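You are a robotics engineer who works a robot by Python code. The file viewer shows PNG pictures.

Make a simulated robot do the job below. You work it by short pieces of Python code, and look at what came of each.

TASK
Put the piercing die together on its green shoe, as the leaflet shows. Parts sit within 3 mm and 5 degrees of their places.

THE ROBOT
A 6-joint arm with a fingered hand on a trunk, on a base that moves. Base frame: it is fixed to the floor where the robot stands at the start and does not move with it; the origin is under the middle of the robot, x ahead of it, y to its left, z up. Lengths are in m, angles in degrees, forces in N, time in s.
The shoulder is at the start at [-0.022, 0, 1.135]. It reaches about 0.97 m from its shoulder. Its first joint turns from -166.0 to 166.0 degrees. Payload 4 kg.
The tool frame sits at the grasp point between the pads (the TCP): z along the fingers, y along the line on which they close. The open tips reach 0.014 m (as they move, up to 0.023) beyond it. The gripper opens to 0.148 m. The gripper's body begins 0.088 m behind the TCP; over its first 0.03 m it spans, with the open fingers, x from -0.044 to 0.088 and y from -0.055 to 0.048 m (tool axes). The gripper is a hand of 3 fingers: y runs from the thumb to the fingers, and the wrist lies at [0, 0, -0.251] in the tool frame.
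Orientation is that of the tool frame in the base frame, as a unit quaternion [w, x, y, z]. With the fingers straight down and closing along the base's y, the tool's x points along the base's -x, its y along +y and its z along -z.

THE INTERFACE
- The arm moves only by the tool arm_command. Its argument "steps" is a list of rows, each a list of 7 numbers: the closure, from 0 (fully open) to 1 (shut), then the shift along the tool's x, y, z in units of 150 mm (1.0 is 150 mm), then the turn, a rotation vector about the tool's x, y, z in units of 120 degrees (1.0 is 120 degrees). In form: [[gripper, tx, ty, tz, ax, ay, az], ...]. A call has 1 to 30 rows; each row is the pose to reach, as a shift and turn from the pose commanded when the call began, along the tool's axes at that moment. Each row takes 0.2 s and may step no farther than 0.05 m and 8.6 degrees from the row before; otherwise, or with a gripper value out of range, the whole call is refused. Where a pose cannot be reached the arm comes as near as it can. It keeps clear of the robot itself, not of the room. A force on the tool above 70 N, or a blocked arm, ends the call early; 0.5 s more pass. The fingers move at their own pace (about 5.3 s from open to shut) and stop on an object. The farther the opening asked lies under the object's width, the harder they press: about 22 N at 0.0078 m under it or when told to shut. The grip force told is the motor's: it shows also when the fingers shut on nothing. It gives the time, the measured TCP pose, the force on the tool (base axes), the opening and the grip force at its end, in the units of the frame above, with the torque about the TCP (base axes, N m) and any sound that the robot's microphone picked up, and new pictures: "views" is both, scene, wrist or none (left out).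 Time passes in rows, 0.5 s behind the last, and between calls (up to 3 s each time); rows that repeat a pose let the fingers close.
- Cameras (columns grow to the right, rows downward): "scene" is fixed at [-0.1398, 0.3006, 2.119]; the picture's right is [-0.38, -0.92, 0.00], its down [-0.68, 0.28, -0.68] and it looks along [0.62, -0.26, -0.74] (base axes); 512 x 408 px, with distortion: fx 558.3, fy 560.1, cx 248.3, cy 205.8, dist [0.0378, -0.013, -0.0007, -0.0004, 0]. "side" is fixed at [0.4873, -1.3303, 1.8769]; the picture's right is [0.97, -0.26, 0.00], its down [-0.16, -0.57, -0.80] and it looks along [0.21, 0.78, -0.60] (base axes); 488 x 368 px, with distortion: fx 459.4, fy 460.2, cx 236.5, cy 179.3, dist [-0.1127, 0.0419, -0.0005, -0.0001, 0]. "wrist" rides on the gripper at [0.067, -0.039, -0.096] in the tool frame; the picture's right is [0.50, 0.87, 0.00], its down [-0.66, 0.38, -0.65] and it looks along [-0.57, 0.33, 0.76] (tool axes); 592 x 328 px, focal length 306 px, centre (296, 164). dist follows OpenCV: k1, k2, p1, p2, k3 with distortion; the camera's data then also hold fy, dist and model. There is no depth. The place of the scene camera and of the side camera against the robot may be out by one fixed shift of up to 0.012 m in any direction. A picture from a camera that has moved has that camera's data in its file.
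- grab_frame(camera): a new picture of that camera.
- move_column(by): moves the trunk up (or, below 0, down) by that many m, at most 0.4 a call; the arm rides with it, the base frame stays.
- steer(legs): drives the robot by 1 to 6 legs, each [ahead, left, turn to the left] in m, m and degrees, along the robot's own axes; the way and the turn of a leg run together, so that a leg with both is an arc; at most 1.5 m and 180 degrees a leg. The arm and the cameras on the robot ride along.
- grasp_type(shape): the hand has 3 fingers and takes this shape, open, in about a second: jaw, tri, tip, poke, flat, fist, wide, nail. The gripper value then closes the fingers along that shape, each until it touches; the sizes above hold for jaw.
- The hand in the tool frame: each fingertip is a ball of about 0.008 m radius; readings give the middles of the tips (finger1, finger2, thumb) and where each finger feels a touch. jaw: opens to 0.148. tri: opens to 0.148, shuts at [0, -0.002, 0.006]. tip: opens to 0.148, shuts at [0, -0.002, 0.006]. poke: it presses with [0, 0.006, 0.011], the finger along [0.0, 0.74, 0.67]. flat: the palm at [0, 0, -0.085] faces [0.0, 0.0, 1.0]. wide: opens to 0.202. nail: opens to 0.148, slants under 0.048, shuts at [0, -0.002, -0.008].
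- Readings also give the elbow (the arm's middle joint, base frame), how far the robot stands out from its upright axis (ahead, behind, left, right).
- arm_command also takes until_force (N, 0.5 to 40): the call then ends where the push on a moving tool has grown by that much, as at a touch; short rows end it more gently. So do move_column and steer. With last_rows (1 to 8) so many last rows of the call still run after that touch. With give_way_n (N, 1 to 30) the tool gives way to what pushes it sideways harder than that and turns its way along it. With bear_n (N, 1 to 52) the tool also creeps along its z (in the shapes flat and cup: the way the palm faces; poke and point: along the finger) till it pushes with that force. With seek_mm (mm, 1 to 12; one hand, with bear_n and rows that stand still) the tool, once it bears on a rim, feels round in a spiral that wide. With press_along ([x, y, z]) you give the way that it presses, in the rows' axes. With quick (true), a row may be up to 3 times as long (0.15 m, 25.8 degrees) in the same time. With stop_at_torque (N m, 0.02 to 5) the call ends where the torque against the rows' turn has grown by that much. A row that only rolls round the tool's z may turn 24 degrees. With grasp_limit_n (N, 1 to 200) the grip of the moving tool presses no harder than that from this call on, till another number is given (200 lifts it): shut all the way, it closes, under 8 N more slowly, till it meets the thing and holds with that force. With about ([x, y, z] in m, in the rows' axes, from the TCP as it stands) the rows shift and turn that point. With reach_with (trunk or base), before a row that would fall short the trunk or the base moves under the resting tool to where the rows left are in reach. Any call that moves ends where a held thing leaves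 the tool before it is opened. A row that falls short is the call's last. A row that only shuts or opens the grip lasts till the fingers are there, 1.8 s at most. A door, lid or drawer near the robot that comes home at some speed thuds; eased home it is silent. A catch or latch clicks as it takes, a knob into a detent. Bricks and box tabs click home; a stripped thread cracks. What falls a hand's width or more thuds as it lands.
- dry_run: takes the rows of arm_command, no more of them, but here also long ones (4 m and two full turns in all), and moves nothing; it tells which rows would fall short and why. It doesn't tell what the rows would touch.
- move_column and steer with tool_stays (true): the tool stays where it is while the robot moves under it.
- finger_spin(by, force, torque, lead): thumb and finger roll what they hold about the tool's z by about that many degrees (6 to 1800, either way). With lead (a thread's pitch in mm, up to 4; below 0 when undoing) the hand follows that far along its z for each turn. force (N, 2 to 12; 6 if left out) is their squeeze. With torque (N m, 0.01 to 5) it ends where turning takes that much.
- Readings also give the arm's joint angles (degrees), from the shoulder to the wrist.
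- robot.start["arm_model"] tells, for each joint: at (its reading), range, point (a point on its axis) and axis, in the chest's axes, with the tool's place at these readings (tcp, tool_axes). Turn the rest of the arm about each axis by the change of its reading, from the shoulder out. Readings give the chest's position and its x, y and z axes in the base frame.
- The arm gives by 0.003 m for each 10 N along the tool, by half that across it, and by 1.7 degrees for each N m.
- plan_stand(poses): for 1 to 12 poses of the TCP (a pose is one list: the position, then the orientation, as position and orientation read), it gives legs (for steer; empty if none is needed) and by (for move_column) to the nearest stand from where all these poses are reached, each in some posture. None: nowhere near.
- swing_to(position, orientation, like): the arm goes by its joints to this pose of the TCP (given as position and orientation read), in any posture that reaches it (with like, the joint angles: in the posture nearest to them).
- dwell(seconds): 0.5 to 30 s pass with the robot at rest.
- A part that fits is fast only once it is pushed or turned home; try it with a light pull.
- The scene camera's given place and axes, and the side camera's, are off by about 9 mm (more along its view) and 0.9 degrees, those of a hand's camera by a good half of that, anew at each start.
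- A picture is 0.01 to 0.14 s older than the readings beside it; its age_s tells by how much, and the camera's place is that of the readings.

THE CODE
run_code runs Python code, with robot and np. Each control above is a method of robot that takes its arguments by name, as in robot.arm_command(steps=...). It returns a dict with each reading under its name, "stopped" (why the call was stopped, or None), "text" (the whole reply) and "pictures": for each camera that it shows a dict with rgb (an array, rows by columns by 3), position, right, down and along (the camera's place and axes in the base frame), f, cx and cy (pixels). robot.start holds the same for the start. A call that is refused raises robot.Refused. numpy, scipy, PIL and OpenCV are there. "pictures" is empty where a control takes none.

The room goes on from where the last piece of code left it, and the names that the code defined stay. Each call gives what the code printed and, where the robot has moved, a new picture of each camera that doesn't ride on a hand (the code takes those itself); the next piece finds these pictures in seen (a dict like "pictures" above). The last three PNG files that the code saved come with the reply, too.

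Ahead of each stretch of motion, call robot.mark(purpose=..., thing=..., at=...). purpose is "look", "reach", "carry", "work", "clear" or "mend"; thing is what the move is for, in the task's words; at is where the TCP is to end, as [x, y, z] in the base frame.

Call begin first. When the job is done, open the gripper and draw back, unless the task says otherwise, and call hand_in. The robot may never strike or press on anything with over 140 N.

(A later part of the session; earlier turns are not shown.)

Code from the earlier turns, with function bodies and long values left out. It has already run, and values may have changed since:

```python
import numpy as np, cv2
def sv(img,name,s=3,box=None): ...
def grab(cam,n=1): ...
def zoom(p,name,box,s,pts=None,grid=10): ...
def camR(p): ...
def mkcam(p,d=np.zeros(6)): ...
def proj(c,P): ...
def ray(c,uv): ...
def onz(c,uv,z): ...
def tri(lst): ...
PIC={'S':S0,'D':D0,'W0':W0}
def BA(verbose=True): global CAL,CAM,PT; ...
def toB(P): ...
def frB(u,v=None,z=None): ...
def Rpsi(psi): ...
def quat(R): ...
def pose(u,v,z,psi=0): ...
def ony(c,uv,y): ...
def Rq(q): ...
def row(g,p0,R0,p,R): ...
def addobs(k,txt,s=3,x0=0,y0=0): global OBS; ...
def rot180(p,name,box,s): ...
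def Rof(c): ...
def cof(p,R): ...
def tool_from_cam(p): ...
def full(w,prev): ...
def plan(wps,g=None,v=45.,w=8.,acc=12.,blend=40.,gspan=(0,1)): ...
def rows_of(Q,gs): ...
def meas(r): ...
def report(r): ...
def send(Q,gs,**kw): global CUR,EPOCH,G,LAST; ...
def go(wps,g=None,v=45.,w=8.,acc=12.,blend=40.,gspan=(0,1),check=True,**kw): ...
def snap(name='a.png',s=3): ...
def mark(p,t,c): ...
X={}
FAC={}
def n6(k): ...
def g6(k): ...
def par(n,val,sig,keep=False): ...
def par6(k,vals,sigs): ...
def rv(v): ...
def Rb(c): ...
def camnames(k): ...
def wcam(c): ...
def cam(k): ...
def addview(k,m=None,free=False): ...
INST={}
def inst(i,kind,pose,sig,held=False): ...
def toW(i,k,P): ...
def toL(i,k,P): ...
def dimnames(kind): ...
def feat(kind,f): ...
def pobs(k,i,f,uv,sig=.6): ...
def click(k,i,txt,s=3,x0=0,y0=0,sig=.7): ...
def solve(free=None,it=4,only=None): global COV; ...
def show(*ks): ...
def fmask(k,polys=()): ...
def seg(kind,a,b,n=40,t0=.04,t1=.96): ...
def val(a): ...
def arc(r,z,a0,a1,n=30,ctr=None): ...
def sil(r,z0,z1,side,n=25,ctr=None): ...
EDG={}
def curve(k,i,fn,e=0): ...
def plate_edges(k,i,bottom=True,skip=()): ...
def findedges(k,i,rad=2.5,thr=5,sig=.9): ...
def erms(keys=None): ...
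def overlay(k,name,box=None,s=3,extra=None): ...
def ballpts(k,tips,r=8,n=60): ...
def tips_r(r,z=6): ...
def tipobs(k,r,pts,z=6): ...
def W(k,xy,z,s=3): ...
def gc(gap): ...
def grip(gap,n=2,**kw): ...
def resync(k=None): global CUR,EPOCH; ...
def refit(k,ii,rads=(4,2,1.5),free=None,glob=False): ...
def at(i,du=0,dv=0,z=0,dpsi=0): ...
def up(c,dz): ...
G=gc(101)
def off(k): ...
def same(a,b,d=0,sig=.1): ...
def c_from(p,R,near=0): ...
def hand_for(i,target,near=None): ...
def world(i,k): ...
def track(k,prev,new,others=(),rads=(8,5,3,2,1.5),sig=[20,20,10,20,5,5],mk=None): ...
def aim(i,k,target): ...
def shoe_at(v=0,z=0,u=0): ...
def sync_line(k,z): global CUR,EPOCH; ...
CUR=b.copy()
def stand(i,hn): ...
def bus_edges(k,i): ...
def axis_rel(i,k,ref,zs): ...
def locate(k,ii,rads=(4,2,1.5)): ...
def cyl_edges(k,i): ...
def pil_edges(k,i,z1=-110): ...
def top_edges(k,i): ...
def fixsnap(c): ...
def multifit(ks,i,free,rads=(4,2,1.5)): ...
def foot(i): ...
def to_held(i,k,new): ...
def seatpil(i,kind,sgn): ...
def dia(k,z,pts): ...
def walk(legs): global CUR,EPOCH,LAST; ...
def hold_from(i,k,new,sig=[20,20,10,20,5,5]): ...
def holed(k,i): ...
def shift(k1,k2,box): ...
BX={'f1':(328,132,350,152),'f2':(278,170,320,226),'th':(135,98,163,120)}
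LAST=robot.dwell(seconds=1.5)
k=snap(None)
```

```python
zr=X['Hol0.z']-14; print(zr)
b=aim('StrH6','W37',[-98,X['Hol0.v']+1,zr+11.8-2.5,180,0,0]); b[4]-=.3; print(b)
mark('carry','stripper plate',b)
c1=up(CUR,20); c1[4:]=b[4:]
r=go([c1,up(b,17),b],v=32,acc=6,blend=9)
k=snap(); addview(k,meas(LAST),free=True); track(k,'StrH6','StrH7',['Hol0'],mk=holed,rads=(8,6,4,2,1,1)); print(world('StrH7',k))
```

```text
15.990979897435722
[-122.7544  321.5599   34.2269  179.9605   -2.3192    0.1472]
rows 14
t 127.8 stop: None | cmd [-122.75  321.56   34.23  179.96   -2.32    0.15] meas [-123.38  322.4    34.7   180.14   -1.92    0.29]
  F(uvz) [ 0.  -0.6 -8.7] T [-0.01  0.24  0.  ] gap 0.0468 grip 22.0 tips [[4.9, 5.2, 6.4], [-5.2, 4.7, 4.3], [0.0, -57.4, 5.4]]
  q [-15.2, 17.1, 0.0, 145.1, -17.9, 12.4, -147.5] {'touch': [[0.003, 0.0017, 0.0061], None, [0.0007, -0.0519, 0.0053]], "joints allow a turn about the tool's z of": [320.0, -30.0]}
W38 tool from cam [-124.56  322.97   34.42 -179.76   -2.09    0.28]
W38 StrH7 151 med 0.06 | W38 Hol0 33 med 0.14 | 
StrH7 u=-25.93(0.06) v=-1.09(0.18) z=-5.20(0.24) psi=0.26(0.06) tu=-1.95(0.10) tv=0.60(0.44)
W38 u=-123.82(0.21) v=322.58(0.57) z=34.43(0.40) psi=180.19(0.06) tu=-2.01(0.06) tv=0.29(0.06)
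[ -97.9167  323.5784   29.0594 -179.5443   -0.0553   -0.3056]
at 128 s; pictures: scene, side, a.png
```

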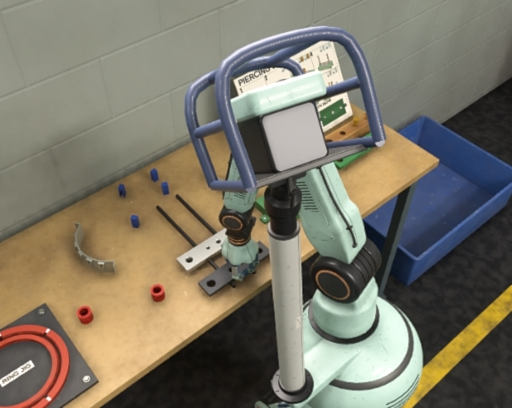

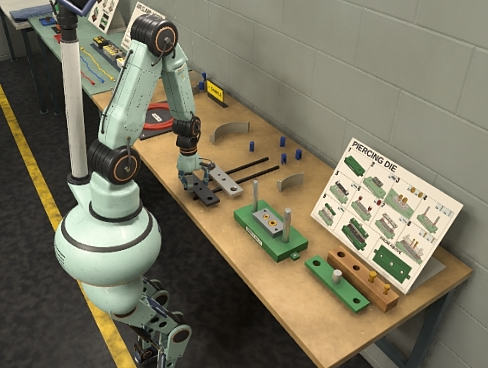

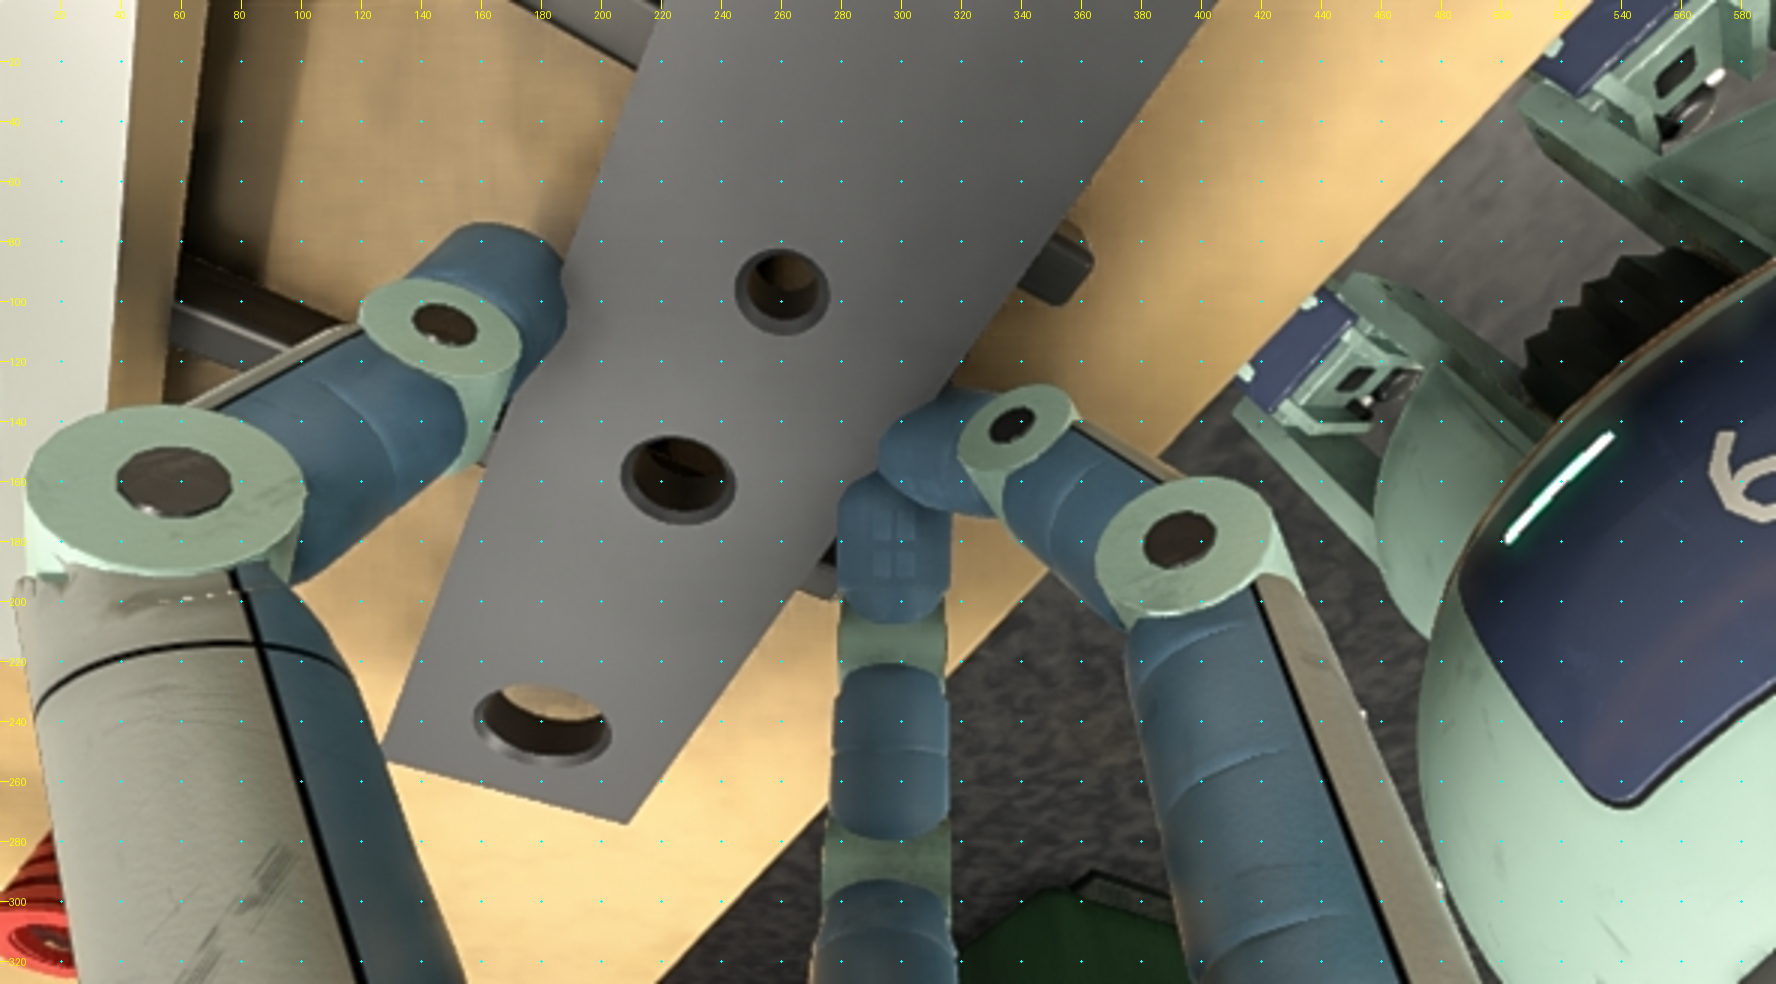

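```python
c=up(CUR,-3.5); go([c],v=2,acc=2)
c=up(CUR,-5.5); c[4]=0; c[5]=0
go([c],v=1.5,acc=1,w=.6,grasp_limit_n=2)
k=snap(None); addview(k,meas(LAST),free=True); track(k,'StrH7','StrH8',['Hol0'],mk=holed,rads=(10,8,6,4,2,1,1)); print(world('StrH8',k))
overlay(k,'a.png')
```

```text
rows 3
t 128.6 stop: None | cmd [-122.75  321.56   30.73  179.96   -2.32    0.15] meas [-122.21  320.78   32.2   180.14   -2.02    0.22]
  F(uvz) [ 0.7 -1.4 -0.7] T [ 0.02  0.16 -0.01] gap 0.0469 grip 22.4 tips [[4.9, 5.2, 6.4], [-5.2, 4.7, 4.3], [0.0, -57.4, 5.4]]
  q [-15.1, 17.5, 0.0, 145.0, -18.6, 12.0, -146.8] {'touch': [[0.0038, 0.0022, 0.0061], None, [0.0008, -0.0515, 0.0069]], "joints allow a turn about the tool's z of": [320.0, -30.0]}
rows 5
t 130.1 stop: None | cmd [-122.75  321.56   25.23  179.96    0.      0.  ] meas [-123.42  322.94   30.4   180.05   -0.     -0.57]
  F(uvz) [-1.9 -0.4  3.1] T [ 0.   -0.05 -0.05] gap 0.0488 grip 1.9 tips [[7.5, 5.9, 5.5], [-6.7, 6.5, 4.6], [0.0, -57.8, 4.5]]
  q [-13.6, 17.8, 0.0, 145.9, -11.5, 9.0, -155.1] {'touch': [[0.0052, 0.0007, 0.0059], [-0.0042, 0.0022, 0.0051], [-0.0003, -0.052, 0.0051]], "joints allow a turn about the tool's z of": [330.0, -20.0]}
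W39 tool from cam [-123.33  322.72   28.45  179.95   -0.05   -0.59]
W39 StrH8 157 med 0.07 | W39 Hol0 32 med 0.14 | 
StrH8 u=-26.29(0.06) v=-0.67(0.17) z=-1.62(0.22) psi=0.48(0.05) tu=0.16(0.09) tv=-0.54(0.40)
W39 u=-123.27(0.22) v=322.81(0.58) z=29.39(0.40) psi=180.00(0.06) tu=-0.03(0.06) tv=-0.58(0.06)
[ -96.972   323.4781   28.0375 -179.5274   -0.1931   -0.0377]
at 130 s; pictures: scene, side, a.png
```

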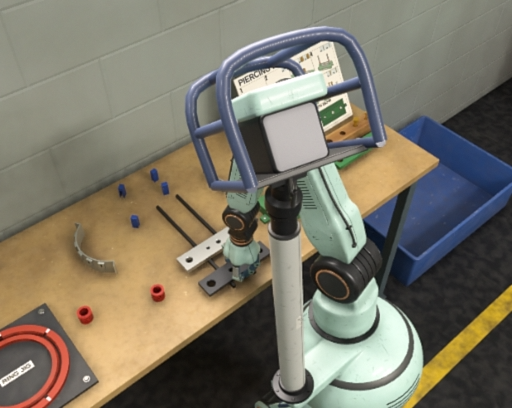

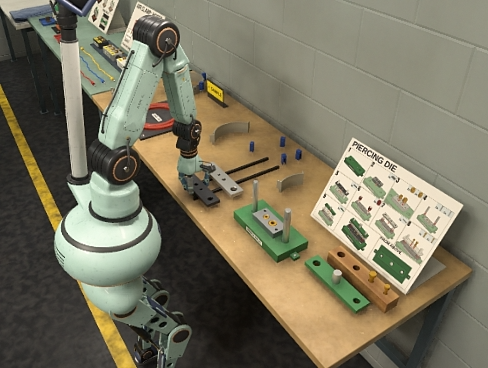

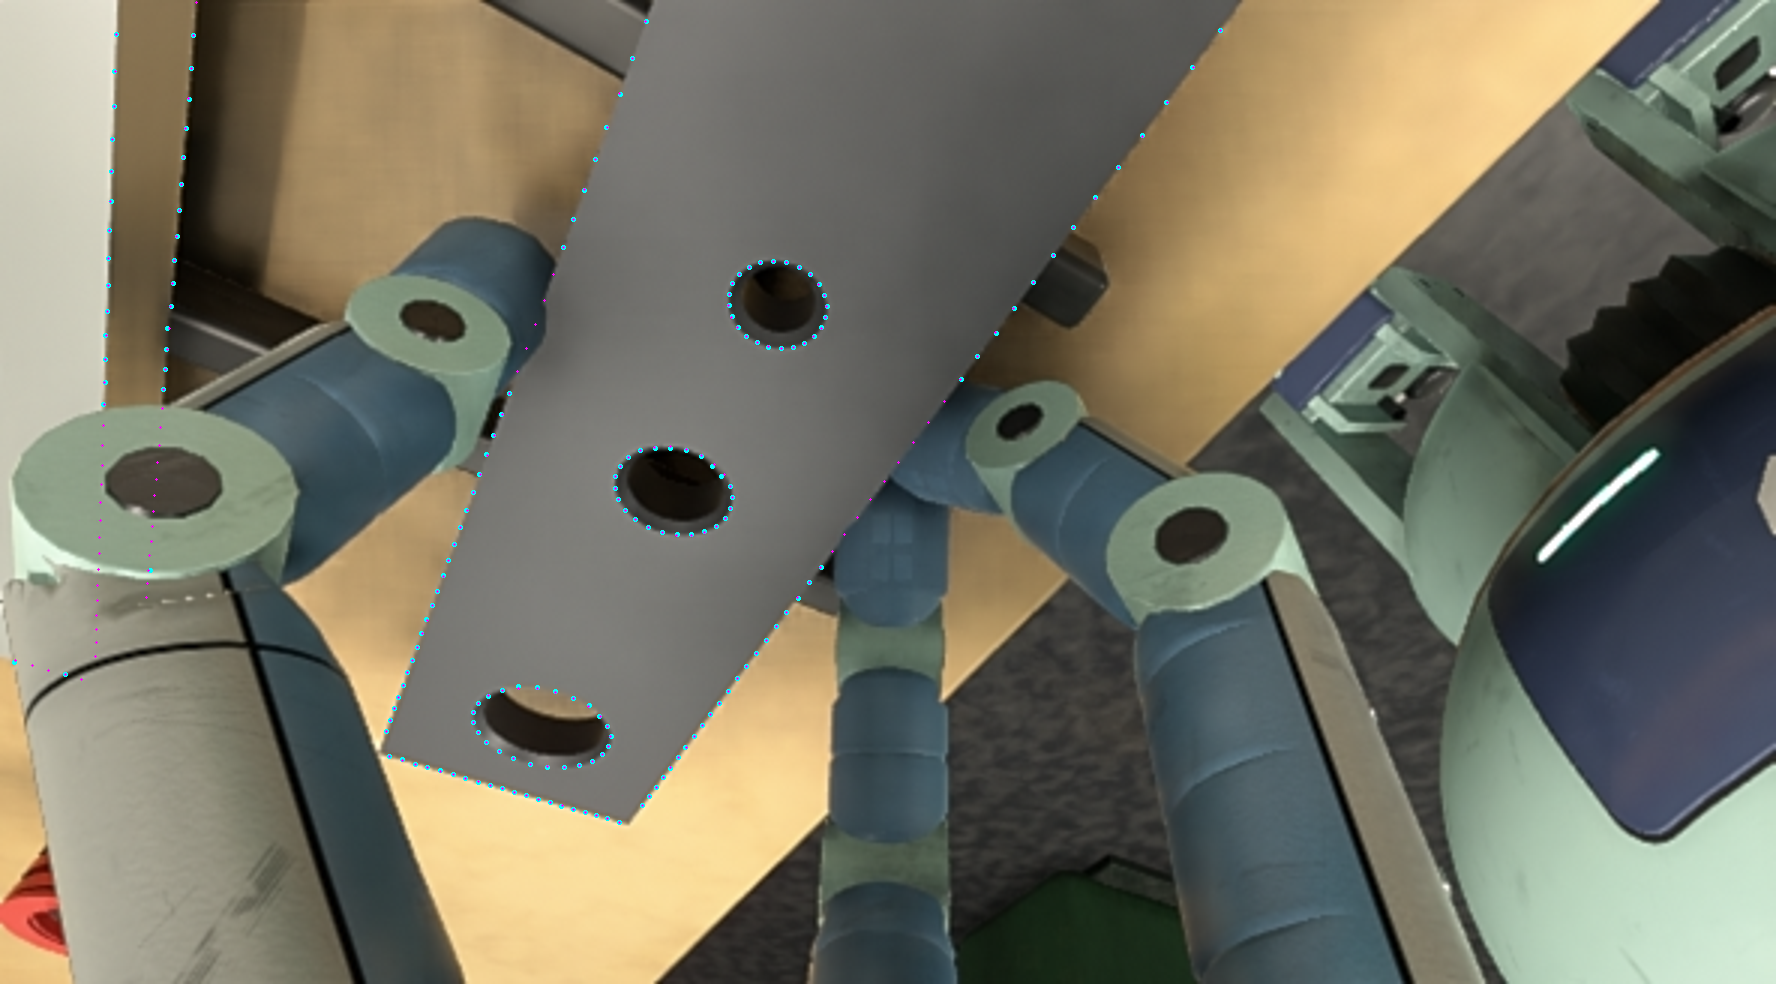

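```python
r=grip(0,n=6,grasp_limit_n=200)
inst('tmpH','str',[-26,-.8,-3,.4,-1,0],[1]*6,held=True)
tg=hand_for('tmpH',shoe_at(z=124+12+13),near=0); tg[2]+=3; tg[5]+=.4; print(tg)
mark('carry','stripper plate',up(tg,-113))
W_=[(CUR[0]+3,CUR[1],62,180),(-30,275,205,92),up(tg,16),tg]
Q,gs=plan(W_,None,36,8.4,7,22); print(len(Q))
r=go(W_,v=36,w=8.4,acc=7,blend=22) if len(Q)<=30 else None
if r: k=snap(); addview(k,meas(LAST),free=True)
```

```text
t 131.4 stop: None | cmd [-122.75  321.56   25.23  179.96    0.      0.  ] meas [-122.89  322.98   30.1   180.05   -0.03   -0.73]
  F(uvz) [-1.2 -1.1  2.4] T [-0.01 -0.11 -0.02] gap 0.0472 grip 22.2 tips [[5.2, 4.8, 5.8], [-4.5, 5.0, 4.4], [0.8, -57.1, 5.8]]
  q [-13.6, 17.9, 0.0, 145.9, -11.8, 8.9, -154.8] {'mean force': [-1.22, -1.46, 2.89], 'touch': [[0.0021, 0.0027, 0.0062], None, [-0.0003, -0.0522, 0.0067]], "joints allow a turn about the tool's z of": [330.0, -20.0]}
[ 17.6976   3.8181 190.5125  -0.4342   1.       0.3924]
28
Traceback (most recent call last):
  File "code57", line 8, in <module>
    r=go(W_,v=36,w=8.4,acc=7,blend=22) if len(Q)<=30 else None
      ~~^^^^^^^^^^^^^^^^^^^^^^^^^^^^^^
  File "code11", line 53, in go
    if 'every row is in reach' not in t: raise RuntimeError(t)
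                                         ^^^^^^^^^^^^^^^^^^^^^
RuntimeError: would fall short: row 27 (row 27: joint 6 at its end (1 is at the shoulder); short by 0.007 m and 221.0 degrees; another posture of the arm reaches the last pose; with reach_with the robot looks for a place from which the rows are in reach)
fingertips at the last pose, as now bent (base frame): [[0.908, -0.265, 1.027], [0.911, -0.275, 1.029], [0.85, -0.288, 1.028]]
at 131 s; pictures: scene, side
```

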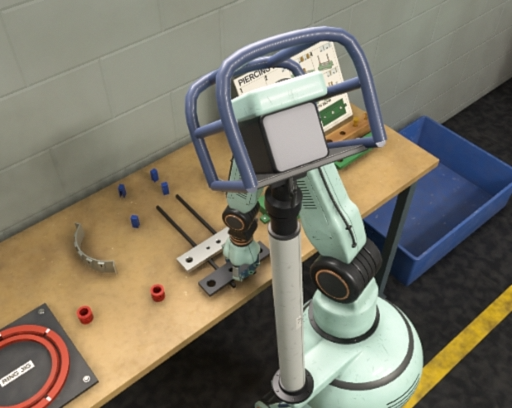

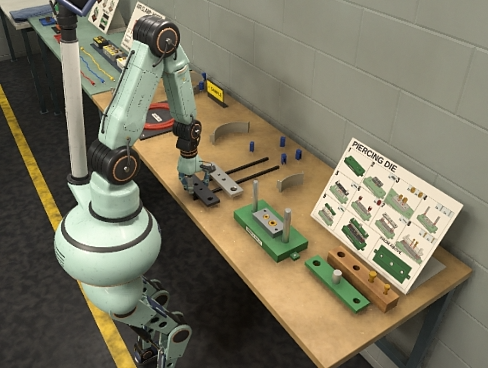

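```python
def rows_of(Q,gs):
    p0,R0=frB(CUR[:3]),Rof(CUR); rows=[row(np.clip(g,0,1),p0,R0,frB(q[:3]),Rof(q)) for q,g in zip(Q,gs)]
    prev=np.zeros(3)
    for r_ in rows:
        a=np.array(r_[4:]); n=np.linalg.norm(a)
        if n>.5:
            alt=a*(n-3)/n
            if np.linalg.norm(alt-prev)<np.linalg.norm(a-prev): a=alt
        r_[4:]=[float(x) for x in a]; prev=a
    return rows
tg[3]=0.4
W_=[(CUR[0]+3,CUR[1],62,180),(-30,275,205,92),up(tg,16),tg]
r=go(W_,v=36,w=8.4,acc=7,blend=22)
k=snap(); addview(k,meas(LAST),free=True)
```

```text
rows 28
t 137.6 stop: None | cmd [ 17.7    3.82 190.51   0.4    1.     0.39] meas [ 17.33   2.9  189.7    0.53   1.26   0.22]
  F(uvz) [ 0.5 -1.  -9.6] T [-0.   -0.24 -0.02] gap 0.0472 grip 22.0 tips [[6.3, 5.5, 6.2], [-4.5, 5.0, 4.4], [0.8, -57.1, 5.8]]
  q [32.9, 18.8, 0.0, 101.5, 5.7, 54.8, -36.5] {'touch': [[0.0032, 0.0022, 0.0063], None, [0.0004, -0.0517, 0.0062]], "joints allow a turn about the tool's z of": [210.0, -130.0]}
W40 tool from cam [ 16.52   4.19 188.69   0.43   1.15   0.28]
at 138 s; pictures: scene, side, a.png
```

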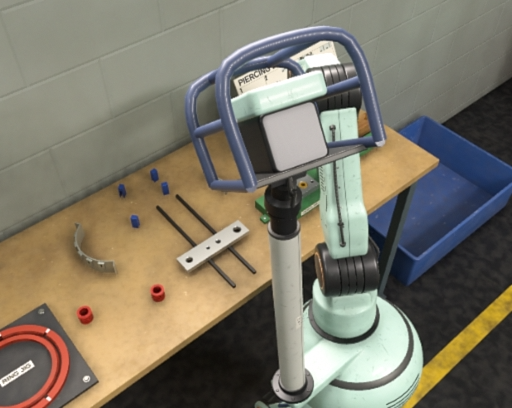

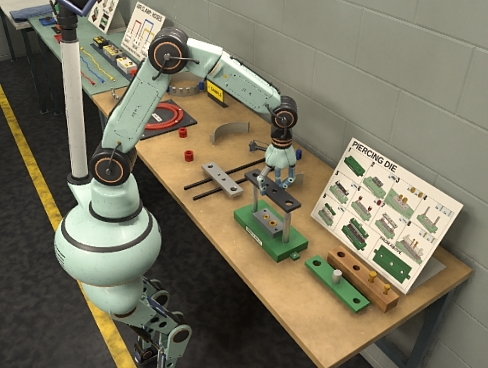

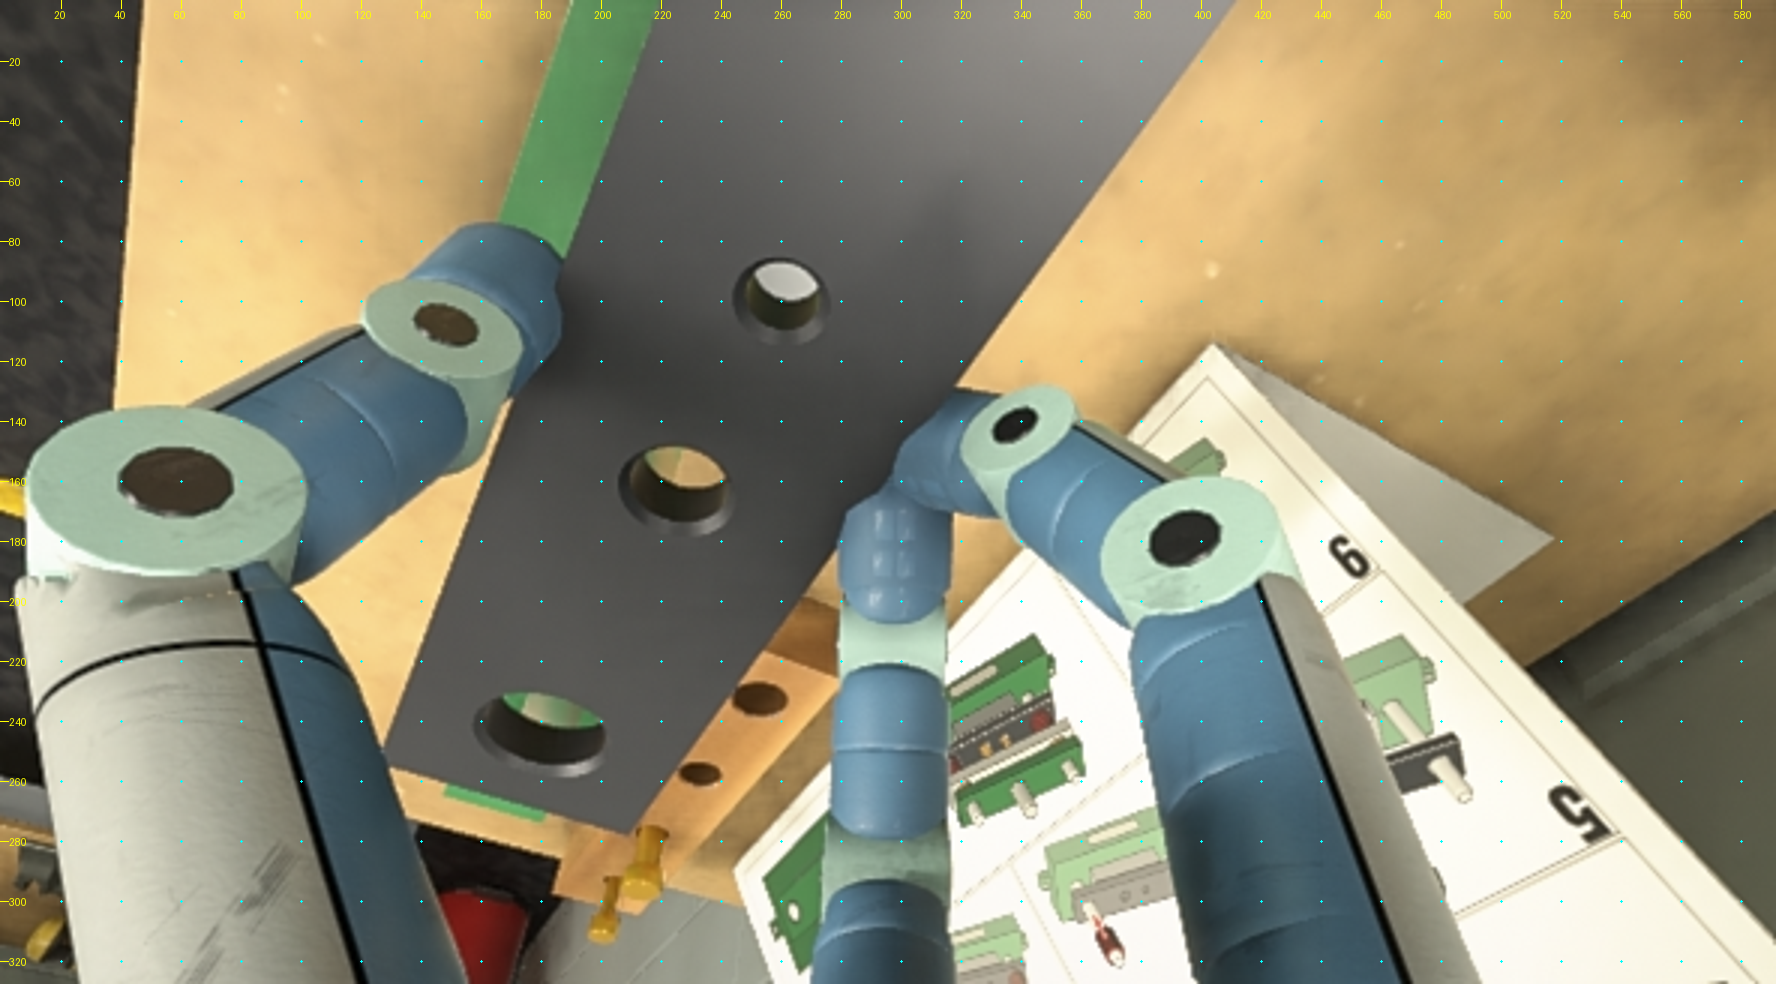

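```python
def landmark(n,obs,z,sig=.7):
    if n not in INST:
        k0,xy=next(iter(obs.items())); inst(n,'pt',list(W(k0,xy,z))+[0,0,0],[30,30,5,.01,.01,.01])
    for kk,xy in obs.items():
        pobs(kk,n,'c',np.array(xy)/3-.5,sig); print(n,kk,W(kk,xy,z).round(1),end=' | ')
    print()
landmark('leafBL',{'W24':(1483,159),'W25':(1558,211),'W29':(1145,590),'W40':(1214,343)},6)
landmark('standC',{'W16':(1719,782),'W17':(1739,815),'W29':(1485,733),'W28':(1440,670),'W40':(1555,539)},6)
landmark('leafBR',{'W22':(804,592),'W27':(883,492),'W28':(722,918),'W40':(734,872)},6)
landmark('spA',{'W20':(1436,430),'W21':(1482,460),'W24':(1495,68),'W25':(1576,108),'W40':(1212,269)},4.2)
landmark('spB',{'W28':(430,65),'W29':(370,116),'W16':(250,139),'W17':(214,171),'W40':(319,39)},4.2,1)
landmark('rh1',{'W28':(737,807),'W40':(761,699)},44.5); landmark('rh2',{'W28':(686,864),'W40':(700,774)},44.5)
```

```text
leafBL W24 [160.   -5.1   6. ] | leafBL W25 [160.2  -5.2   6. ] | leafBL W29 [160.  -6.   6.] | leafBL W40 [159.8  -6.1   6. ] | 
standC W16 [350.6  -3.1   6. ] | standC W17 [352.  -3.   6.] | standC W29 [352.3  -2.2   6. ] | standC W28 [350.9  -2.5   6. ] | standC W40 [351.  -3.   6.] | 
leafBR W22 [ 166.3 -428.5    6. ] | leafBR W27 [ 166.2 -426.9    6. ] | leafBR W28 [ 161.1 -415.8    6. ] | leafBR W40 [ 167.6 -431.9    6. ] | 
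spA W20 [140.4  15.    4.2] | spA W21 [140.6  14.5   4.2] | spA W24 [141.1  14.1   4.2] | spA W25 [140.7  14.5   4.2] | spA W40 [140.1  14.4   4.2] | 
spB W28 [-127.2   30.1    4.2] | spB W29 [-126.9   30.6    4.2] | spB W16 [-129.5  -22.6    4.2] | spB W17 [-129.5  -22.9    4.2] | spB W40 [-132.7  -63.9    4.2] | 
rh1 W28 [  90.3 -223.7   44.5] | rh1 W40 [  90.4 -224.3   44.5] | 
rh2 W28 [  90.4 -288.5   44.5] | rh2 W40 [  90.1 -289.3   44.5] |
at 138 s; pictures: none, as the robot has not moved
```

```python
for f in [f for f in FAC if f.startswith('pt:') and (':spB:' in f or f=='pt:W28:leafBR:c')]: FAC.pop(f)
k='W40'; track(k,'StrH8','StrH9',['Shoe'],mk=holed,rads=(6,4,2,1,1))
solve(it=2); show(k,'StrH9','Shoe','PilLS','PilRS')
def holes_rel(i,k):
    kd=INST[i][0]; T=X[kd+'.T']
    return toL('Shoe',k,toW(i,k,[[0,X['g.p'],-T],[0,-X['g.p'],-T]]))
print(world('StrH9',k)-g6('Shoe')); print(holes_rel('StrH9',k)); print(axis_rel('PilLS',k,'Shoe',[0]),axis_rel('PilRS',k,'Shoe',[0]))
kd=fixsnap('D'); inst('StrD','str',world('StrH9',k),[3,3,.5,2,.3,.5]); EDG[(kd,'StrD')]=plate_edges(kd,'StrD',bottom=False)
multifit([kd],'StrD',n6('StrD')); print(holes_rel('StrD',kd)); FAC.pop('ed:%s:StrD'%kd)
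overlay(kd,'a.png',(230,150,320,260),12)
```

```text
W40 StrH9 139 med 0.07 | W40 Shoe 16 med 0.08 | 
StrH9 u=-25.81(0.06) v=-0.88(0.20) z=-2.42(0.23) psi=0.52(0.06) tu=-1.37(0.10) tv=-1.16(0.46)
W40 u=16.59(0.25) v=3.75(0.40) z=189.13(0.41) psi=0.47(0.06) tu=1.23(0.06) tv=0.26(0.06)
W40 u=16.64(0.28) v=3.89(0.43) z=189.37(0.46) psi=0.48(0.06) tu=1.23(0.06) tv=0.25(0.06)
StrH9 u=-25.81(0.14) v=-0.90(0.31) z=-2.51(0.48) psi=0.51(0.06) tu=-1.40(0.12) tv=-1.14(0.46)
Shoe u=-8.28(0.16) v=3.25(0.18) z=35.49(0.39) psi=-0.03(0.04) tu=-0.00(0.03) tv=-0.01(0.03)
PilLS u=-7.25(0.38) v=86.85(0.56) z=158.72(0.46) psi=-0.03(0.01) tu=0.60(0.26) tv=0.38(0.17)
PilRS u=-7.28(0.38) v=-82.48(0.52) z=158.77(0.45) psi=-0.03(0.01) tu=0.30(0.23) tv=0.43(0.17)
[ -0.9003  -0.4276 151.4594   1.0173  -0.1579  -0.8924]
[[ -2.1949  84.517  139.5037]
 [  0.8192 -85.4436 140.0176]]
[[  1.0016  83.594  123.2331]] [[  1.0738 -85.7351 123.2771]]
D3 StrD 113 med 0.08 | 
[[ -0.711   85.9964 139.598 ]
 [  2.7218 -83.9562 140.0931]]
at 138 s; pictures: a.png
```

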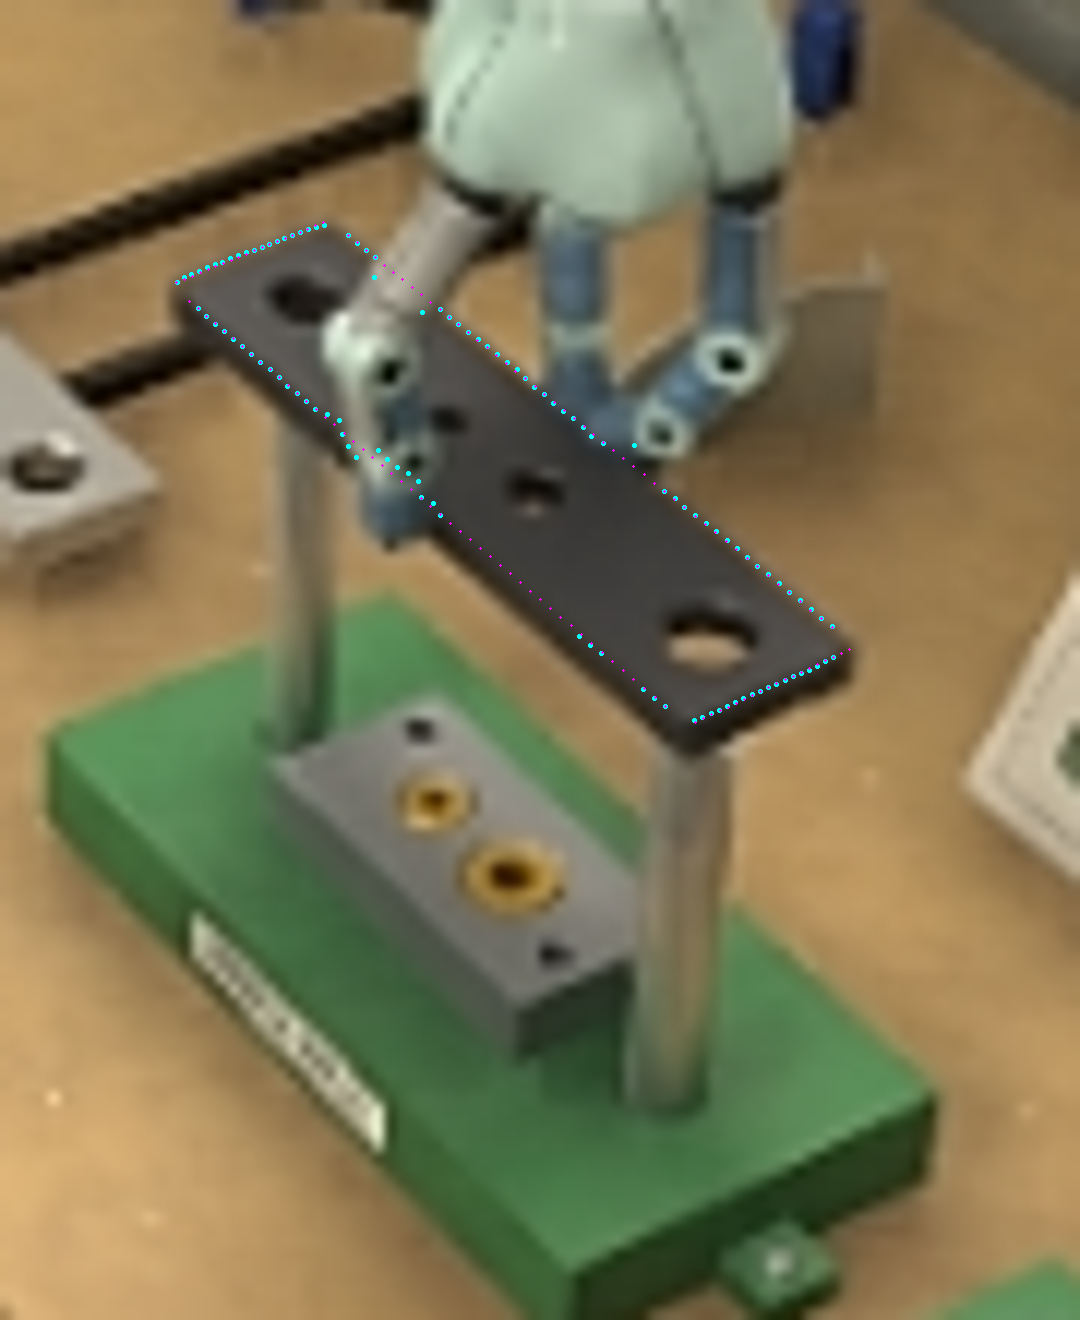

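```python
def descend(a,zs,**kw):
    n=max(2,int(np.ceil((CUR[2]-a[2])/4.5))); t=np.linspace(0,1,n+1)[1:]
    Q=[CUR+(a-CUR)*np.r_[[np.sin(s*np.pi/2)]*2,s,[np.sin(s*np.pi/2)]*3] for s in t]
    z=a[2]
    for zt,step in zs:
        m=int(np.ceil((z-zt)/step))
        for zz in np.linspace(z,zt,m+1)[1:]: q=a.copy(); q[2]=zz; Q.append(q)
        z=zt
    print('rows',len(Q)); assert len(Q)<=30
    return send(np.array(Q),np.full(len(Q),G),**kw)
a=aim('StrH9','W40',shoe_at(u=.3,v=-.3,z=124+12+3)); print(a)
r=descend(a,[(a[2]-12,2),(a[2]-100,8),(a[2]-106.5,2.2)],until_force=6)
k=snap(); addview(k,meas(LAST),free=True)
```

```text
[ 18.9198   3.4831 177.6487  -0.6267   1.1794   1.2711]
rows 23
!! STOPPED: CUR needs a resync
t 144.1 stop: stopped in row 23: the force on the tool changed by as much as was asked; the commanded pose now lies on the row's line, as far along as the tool got | cmd [18.92  3.48 71.15 -0.63  1.18  1.27] meas [19.53  2.22 75.   -0.53  1.51  1.24]
  F(uvz) [-0.4 -0.3 -7.2] T [-0.02 -0.21  0.01] gap 0.0472 grip 22.2 tips [[6.3, 5.5, 6.2], [-4.5, 5.0, 4.4], [0.8, -57.1, 5.8]]
  q [31.8, 30.1, 0.0, 105.0, 6.5, 40.8, -36.1] {'touch': [[0.0033, 0.0023, 0.0072], None, [0.0, -0.0526, 0.0058]], "joints allow a turn about the tool's z of": [200.0, -130.0], 'stopped in row 23': "the force on the tool changed by as much as was asked; the commanded pose now lies on the row's line, as far along as the tool got"}
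W41 tool from cam [19.01  5.18 74.02 -0.5   1.41  1.15]
at 144 s; pictures: scene, side, a.png
```

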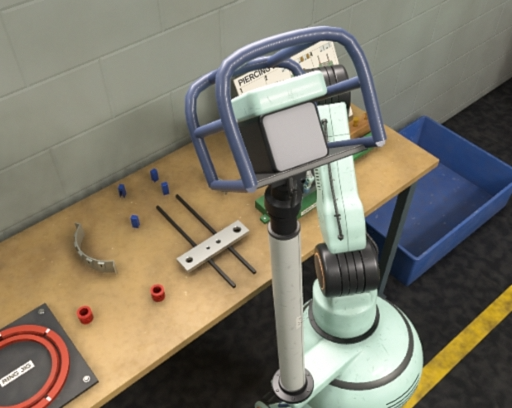

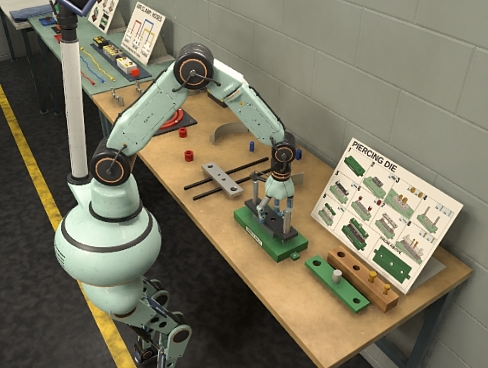

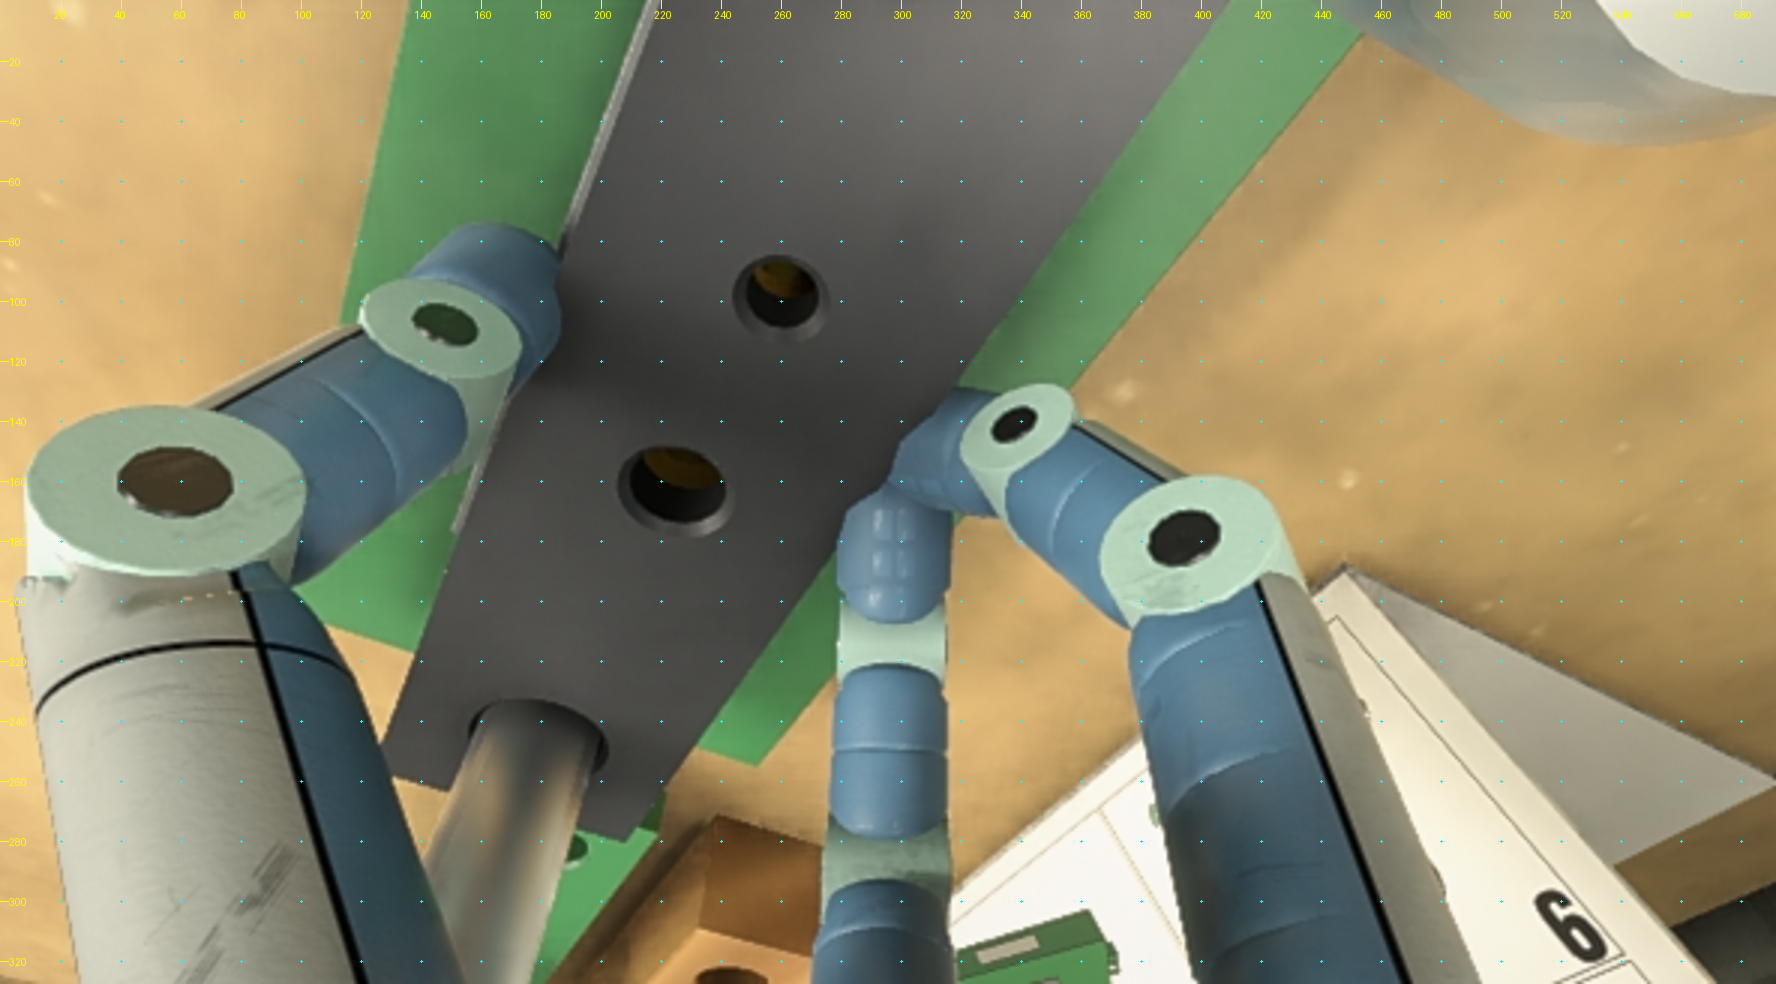

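```python
track('W41','StrH9','StrH10',['Shoe'],mk=holed,rads=(4,2,1,1)); print(world('StrH10','W41')-g6('Shoe'))
sync_line('W41',X['W41.z']+1.5)
mark('clear','stripper plate',up(CUR,120))
grip(108,n=2)
k=snap(); addview(k,meas(LAST),free=True)
inst('StrS','str',shoe_at(z=34),[2,2,5,1,1,1]); EDG[(k,'StrS')]=holed(k,'StrS'); EDG[(k,'Shoe')]=plate_edges(k,'Shoe')
refit(k,['StrS','Shoe'],rads=(6,4,2,1,1),free=n6('StrS')); print(g6('StrS')-g6('Shoe')); show(k)
```

```text
W41 StrH10 124 med 0.09 | W41 Shoe 42 med 0.12 | 
StrH10 u=-25.96(0.06) v=-0.63(0.19) z=-2.38(0.23) psi=0.44(0.06) tu=-2.32(0.11) tv=-0.99(0.49)
W41 u=18.67(0.11) v=3.77(0.43) z=74.79(0.19) psi=-0.49(0.06) tu=1.45(0.06) tv=1.20(0.06)
[ 0.9382  0.1552 37.4608 -0.0002 -0.884   0.244 ]
t 146.4 stop: None | cmd [18.92  3.48 76.29 -0.63  1.18  1.27] meas [20.3   3.03 74.8  -0.53  1.51  1.24]
  F(uvz) [-0.6 -0.5 -0.3] T [0.   0.01 0.  ] gap 0.1105 grip 0.0 tips [[53.4, 30.4, 5.3], [-52.4, 31.0, 6.4], [-0.2, -61.8, 6.2]]
  q [31.6, 30.1, 0.0, 104.9, 6.5, 40.9, -35.9] {'mean force': [-0.1, -0.02, -0.89], "joints allow a turn about the tool's z of": [200.0, -130.0]}
W42 tool from cam [18.13  5.63 74.59 -0.59  1.34  1.17]
W42 StrS 149 med 0.14 | W42 Shoe 66 med 0.14 | 
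[ 0.0475 -0.2222 34.4073  0.0571  0.0949 -0.2683]
W42 u=19.33(0.11) v=4.66(0.39) z=74.83(0.17) psi=-0.51(0.05) tu=1.41(0.06) tv=1.21(0.06)
at 146 s; pictures: scene, side, a.png
```

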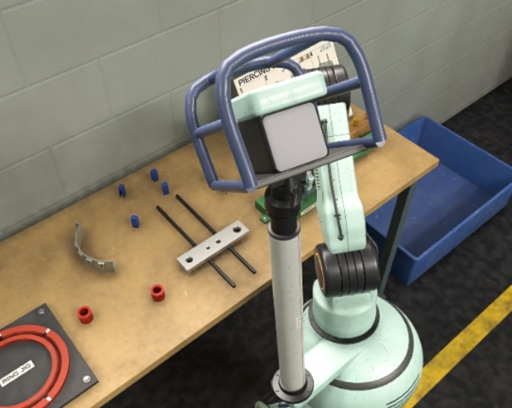

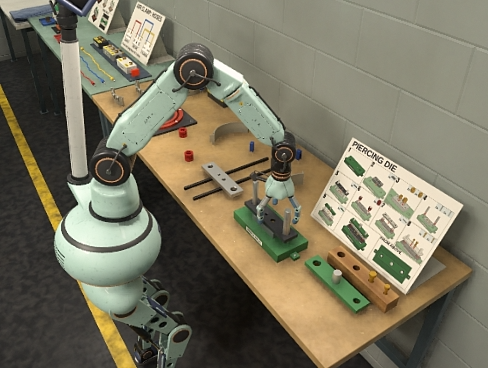

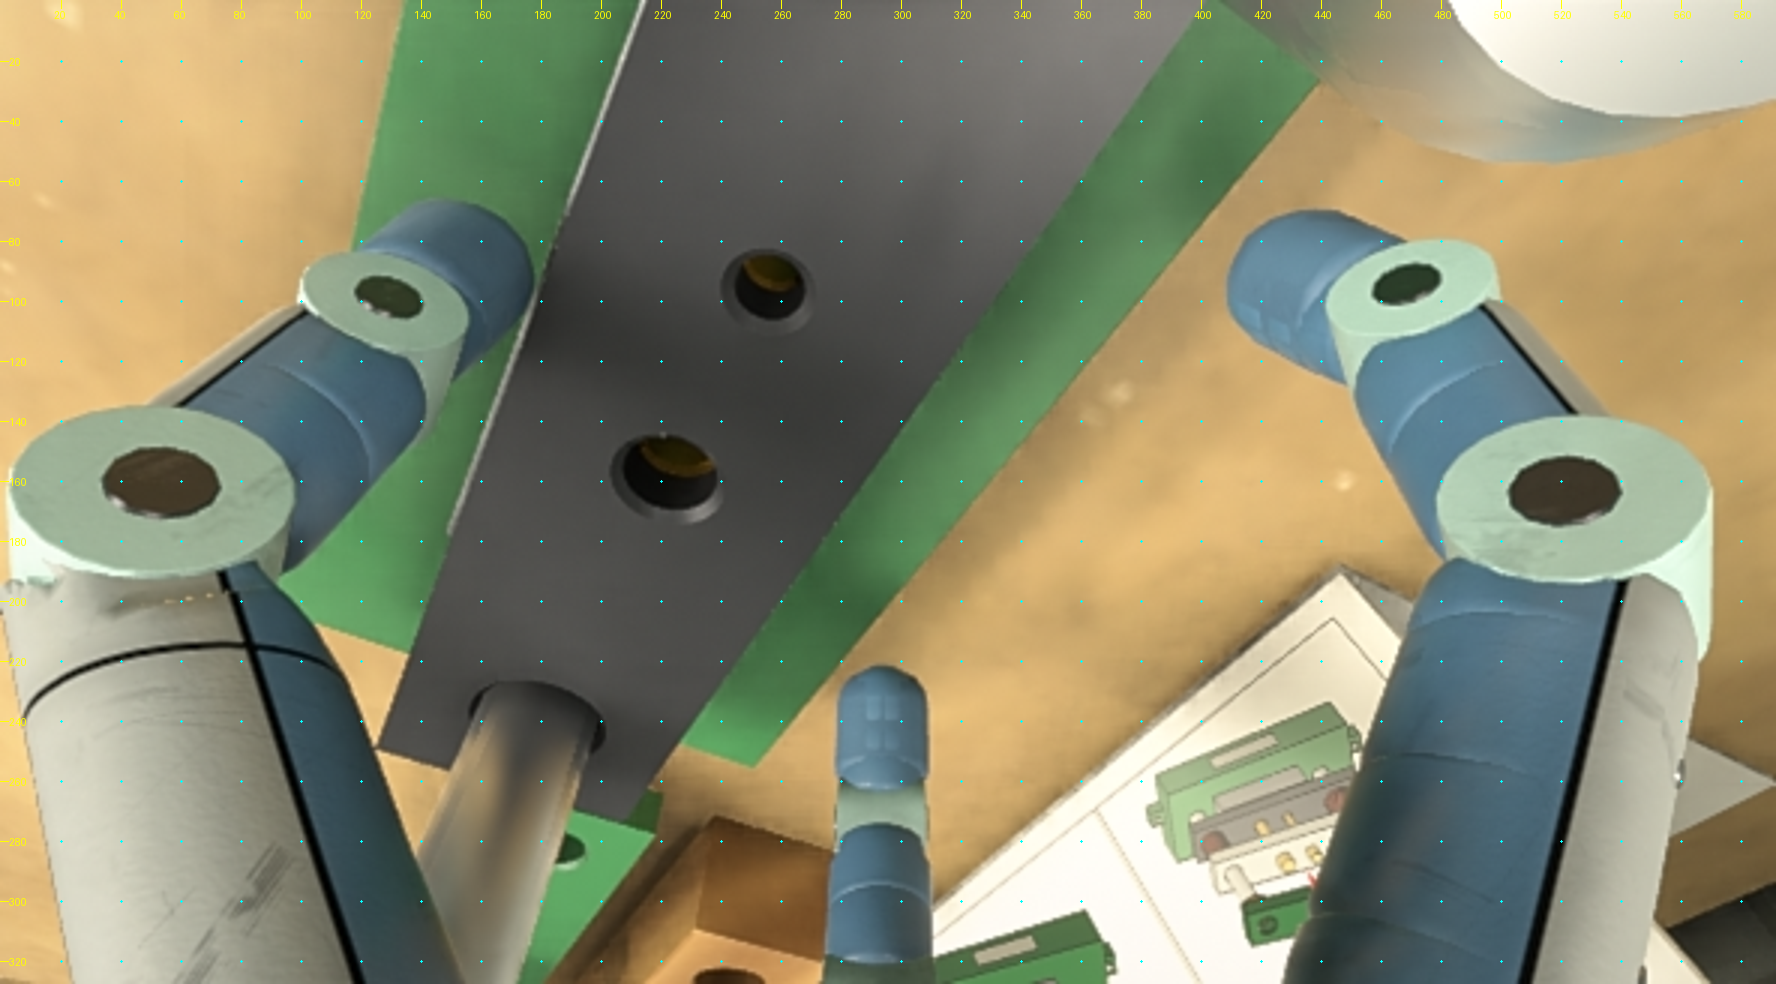

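```python
same('StrS.z','Shoe.z',34,.2); par('StrS.tu',0,.05,keep=True); par('StrS.tv',0,.05,keep=True); solve(free=n6('StrS')+n6('W42'))
tg=at('SprA0',z=X['SprA0.z']-2)
mark('reach','first spring',tg)
c=up(CUR,135); c[3:]=0
go([c,(10,190,211),up(tg,90),up(tg,28)],g=gc(54),gspan=(.25,.5),blend=28,acc=10)
k=snap(None); addview(k,meas(LAST))
EDG[(k,'SprA0')]=cyl_edges(k,'SprA0'); EDG[(k,'Hol0')]=plate_edges(k,'Hol0')
refit(k,['SprA0','Hol0'],rads=(5,3,2,1.5)); show(k,'SprA0'); overlay(k,'a.png')
```

```text
rows 21
t 151.0 stop: None | cmd [-26.93 532.44  61.77   0.     0.     0.  ] meas [-26.71 530.21  61.2    0.05   0.39  -0.14]
  F(uvz) [ 0.1  0.3 -0.2] T [0.   0.01 0.02] gap 0.0538 grip 0.0 tips [[30.3, 18.2, 6.4], [-29.3, 16.8, 5.9], [-0.3, -36.0, 6.1]]
  q [-36.5, 28.5, 0.0, 112.4, -7.1, 33.5, 42.3] {"joints allow a turn about the tool's z of": [130.0, -210.0]}
W43 tool from cam [-28.89 532.73  60.56   0.08   0.43  -0.09]
W43 SprA0 91 med 0.12 | W43 Hol0 144 med 0.06 | 
W43 u=-28.15(0.10) v=531.82(0.14) z=61.27(0.21) psi=0.08(0.03) tu=0.37(0.05) tv=-0.10(0.06)
SprA0 u=-26.93(0.00) v=532.44(0.00) z=35.77(0.00) psi=0.00(0.00) tu=-0.00(0.00) tv=-0.00(0.00)
at 151 s; pictures: scene, side, a.png
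```

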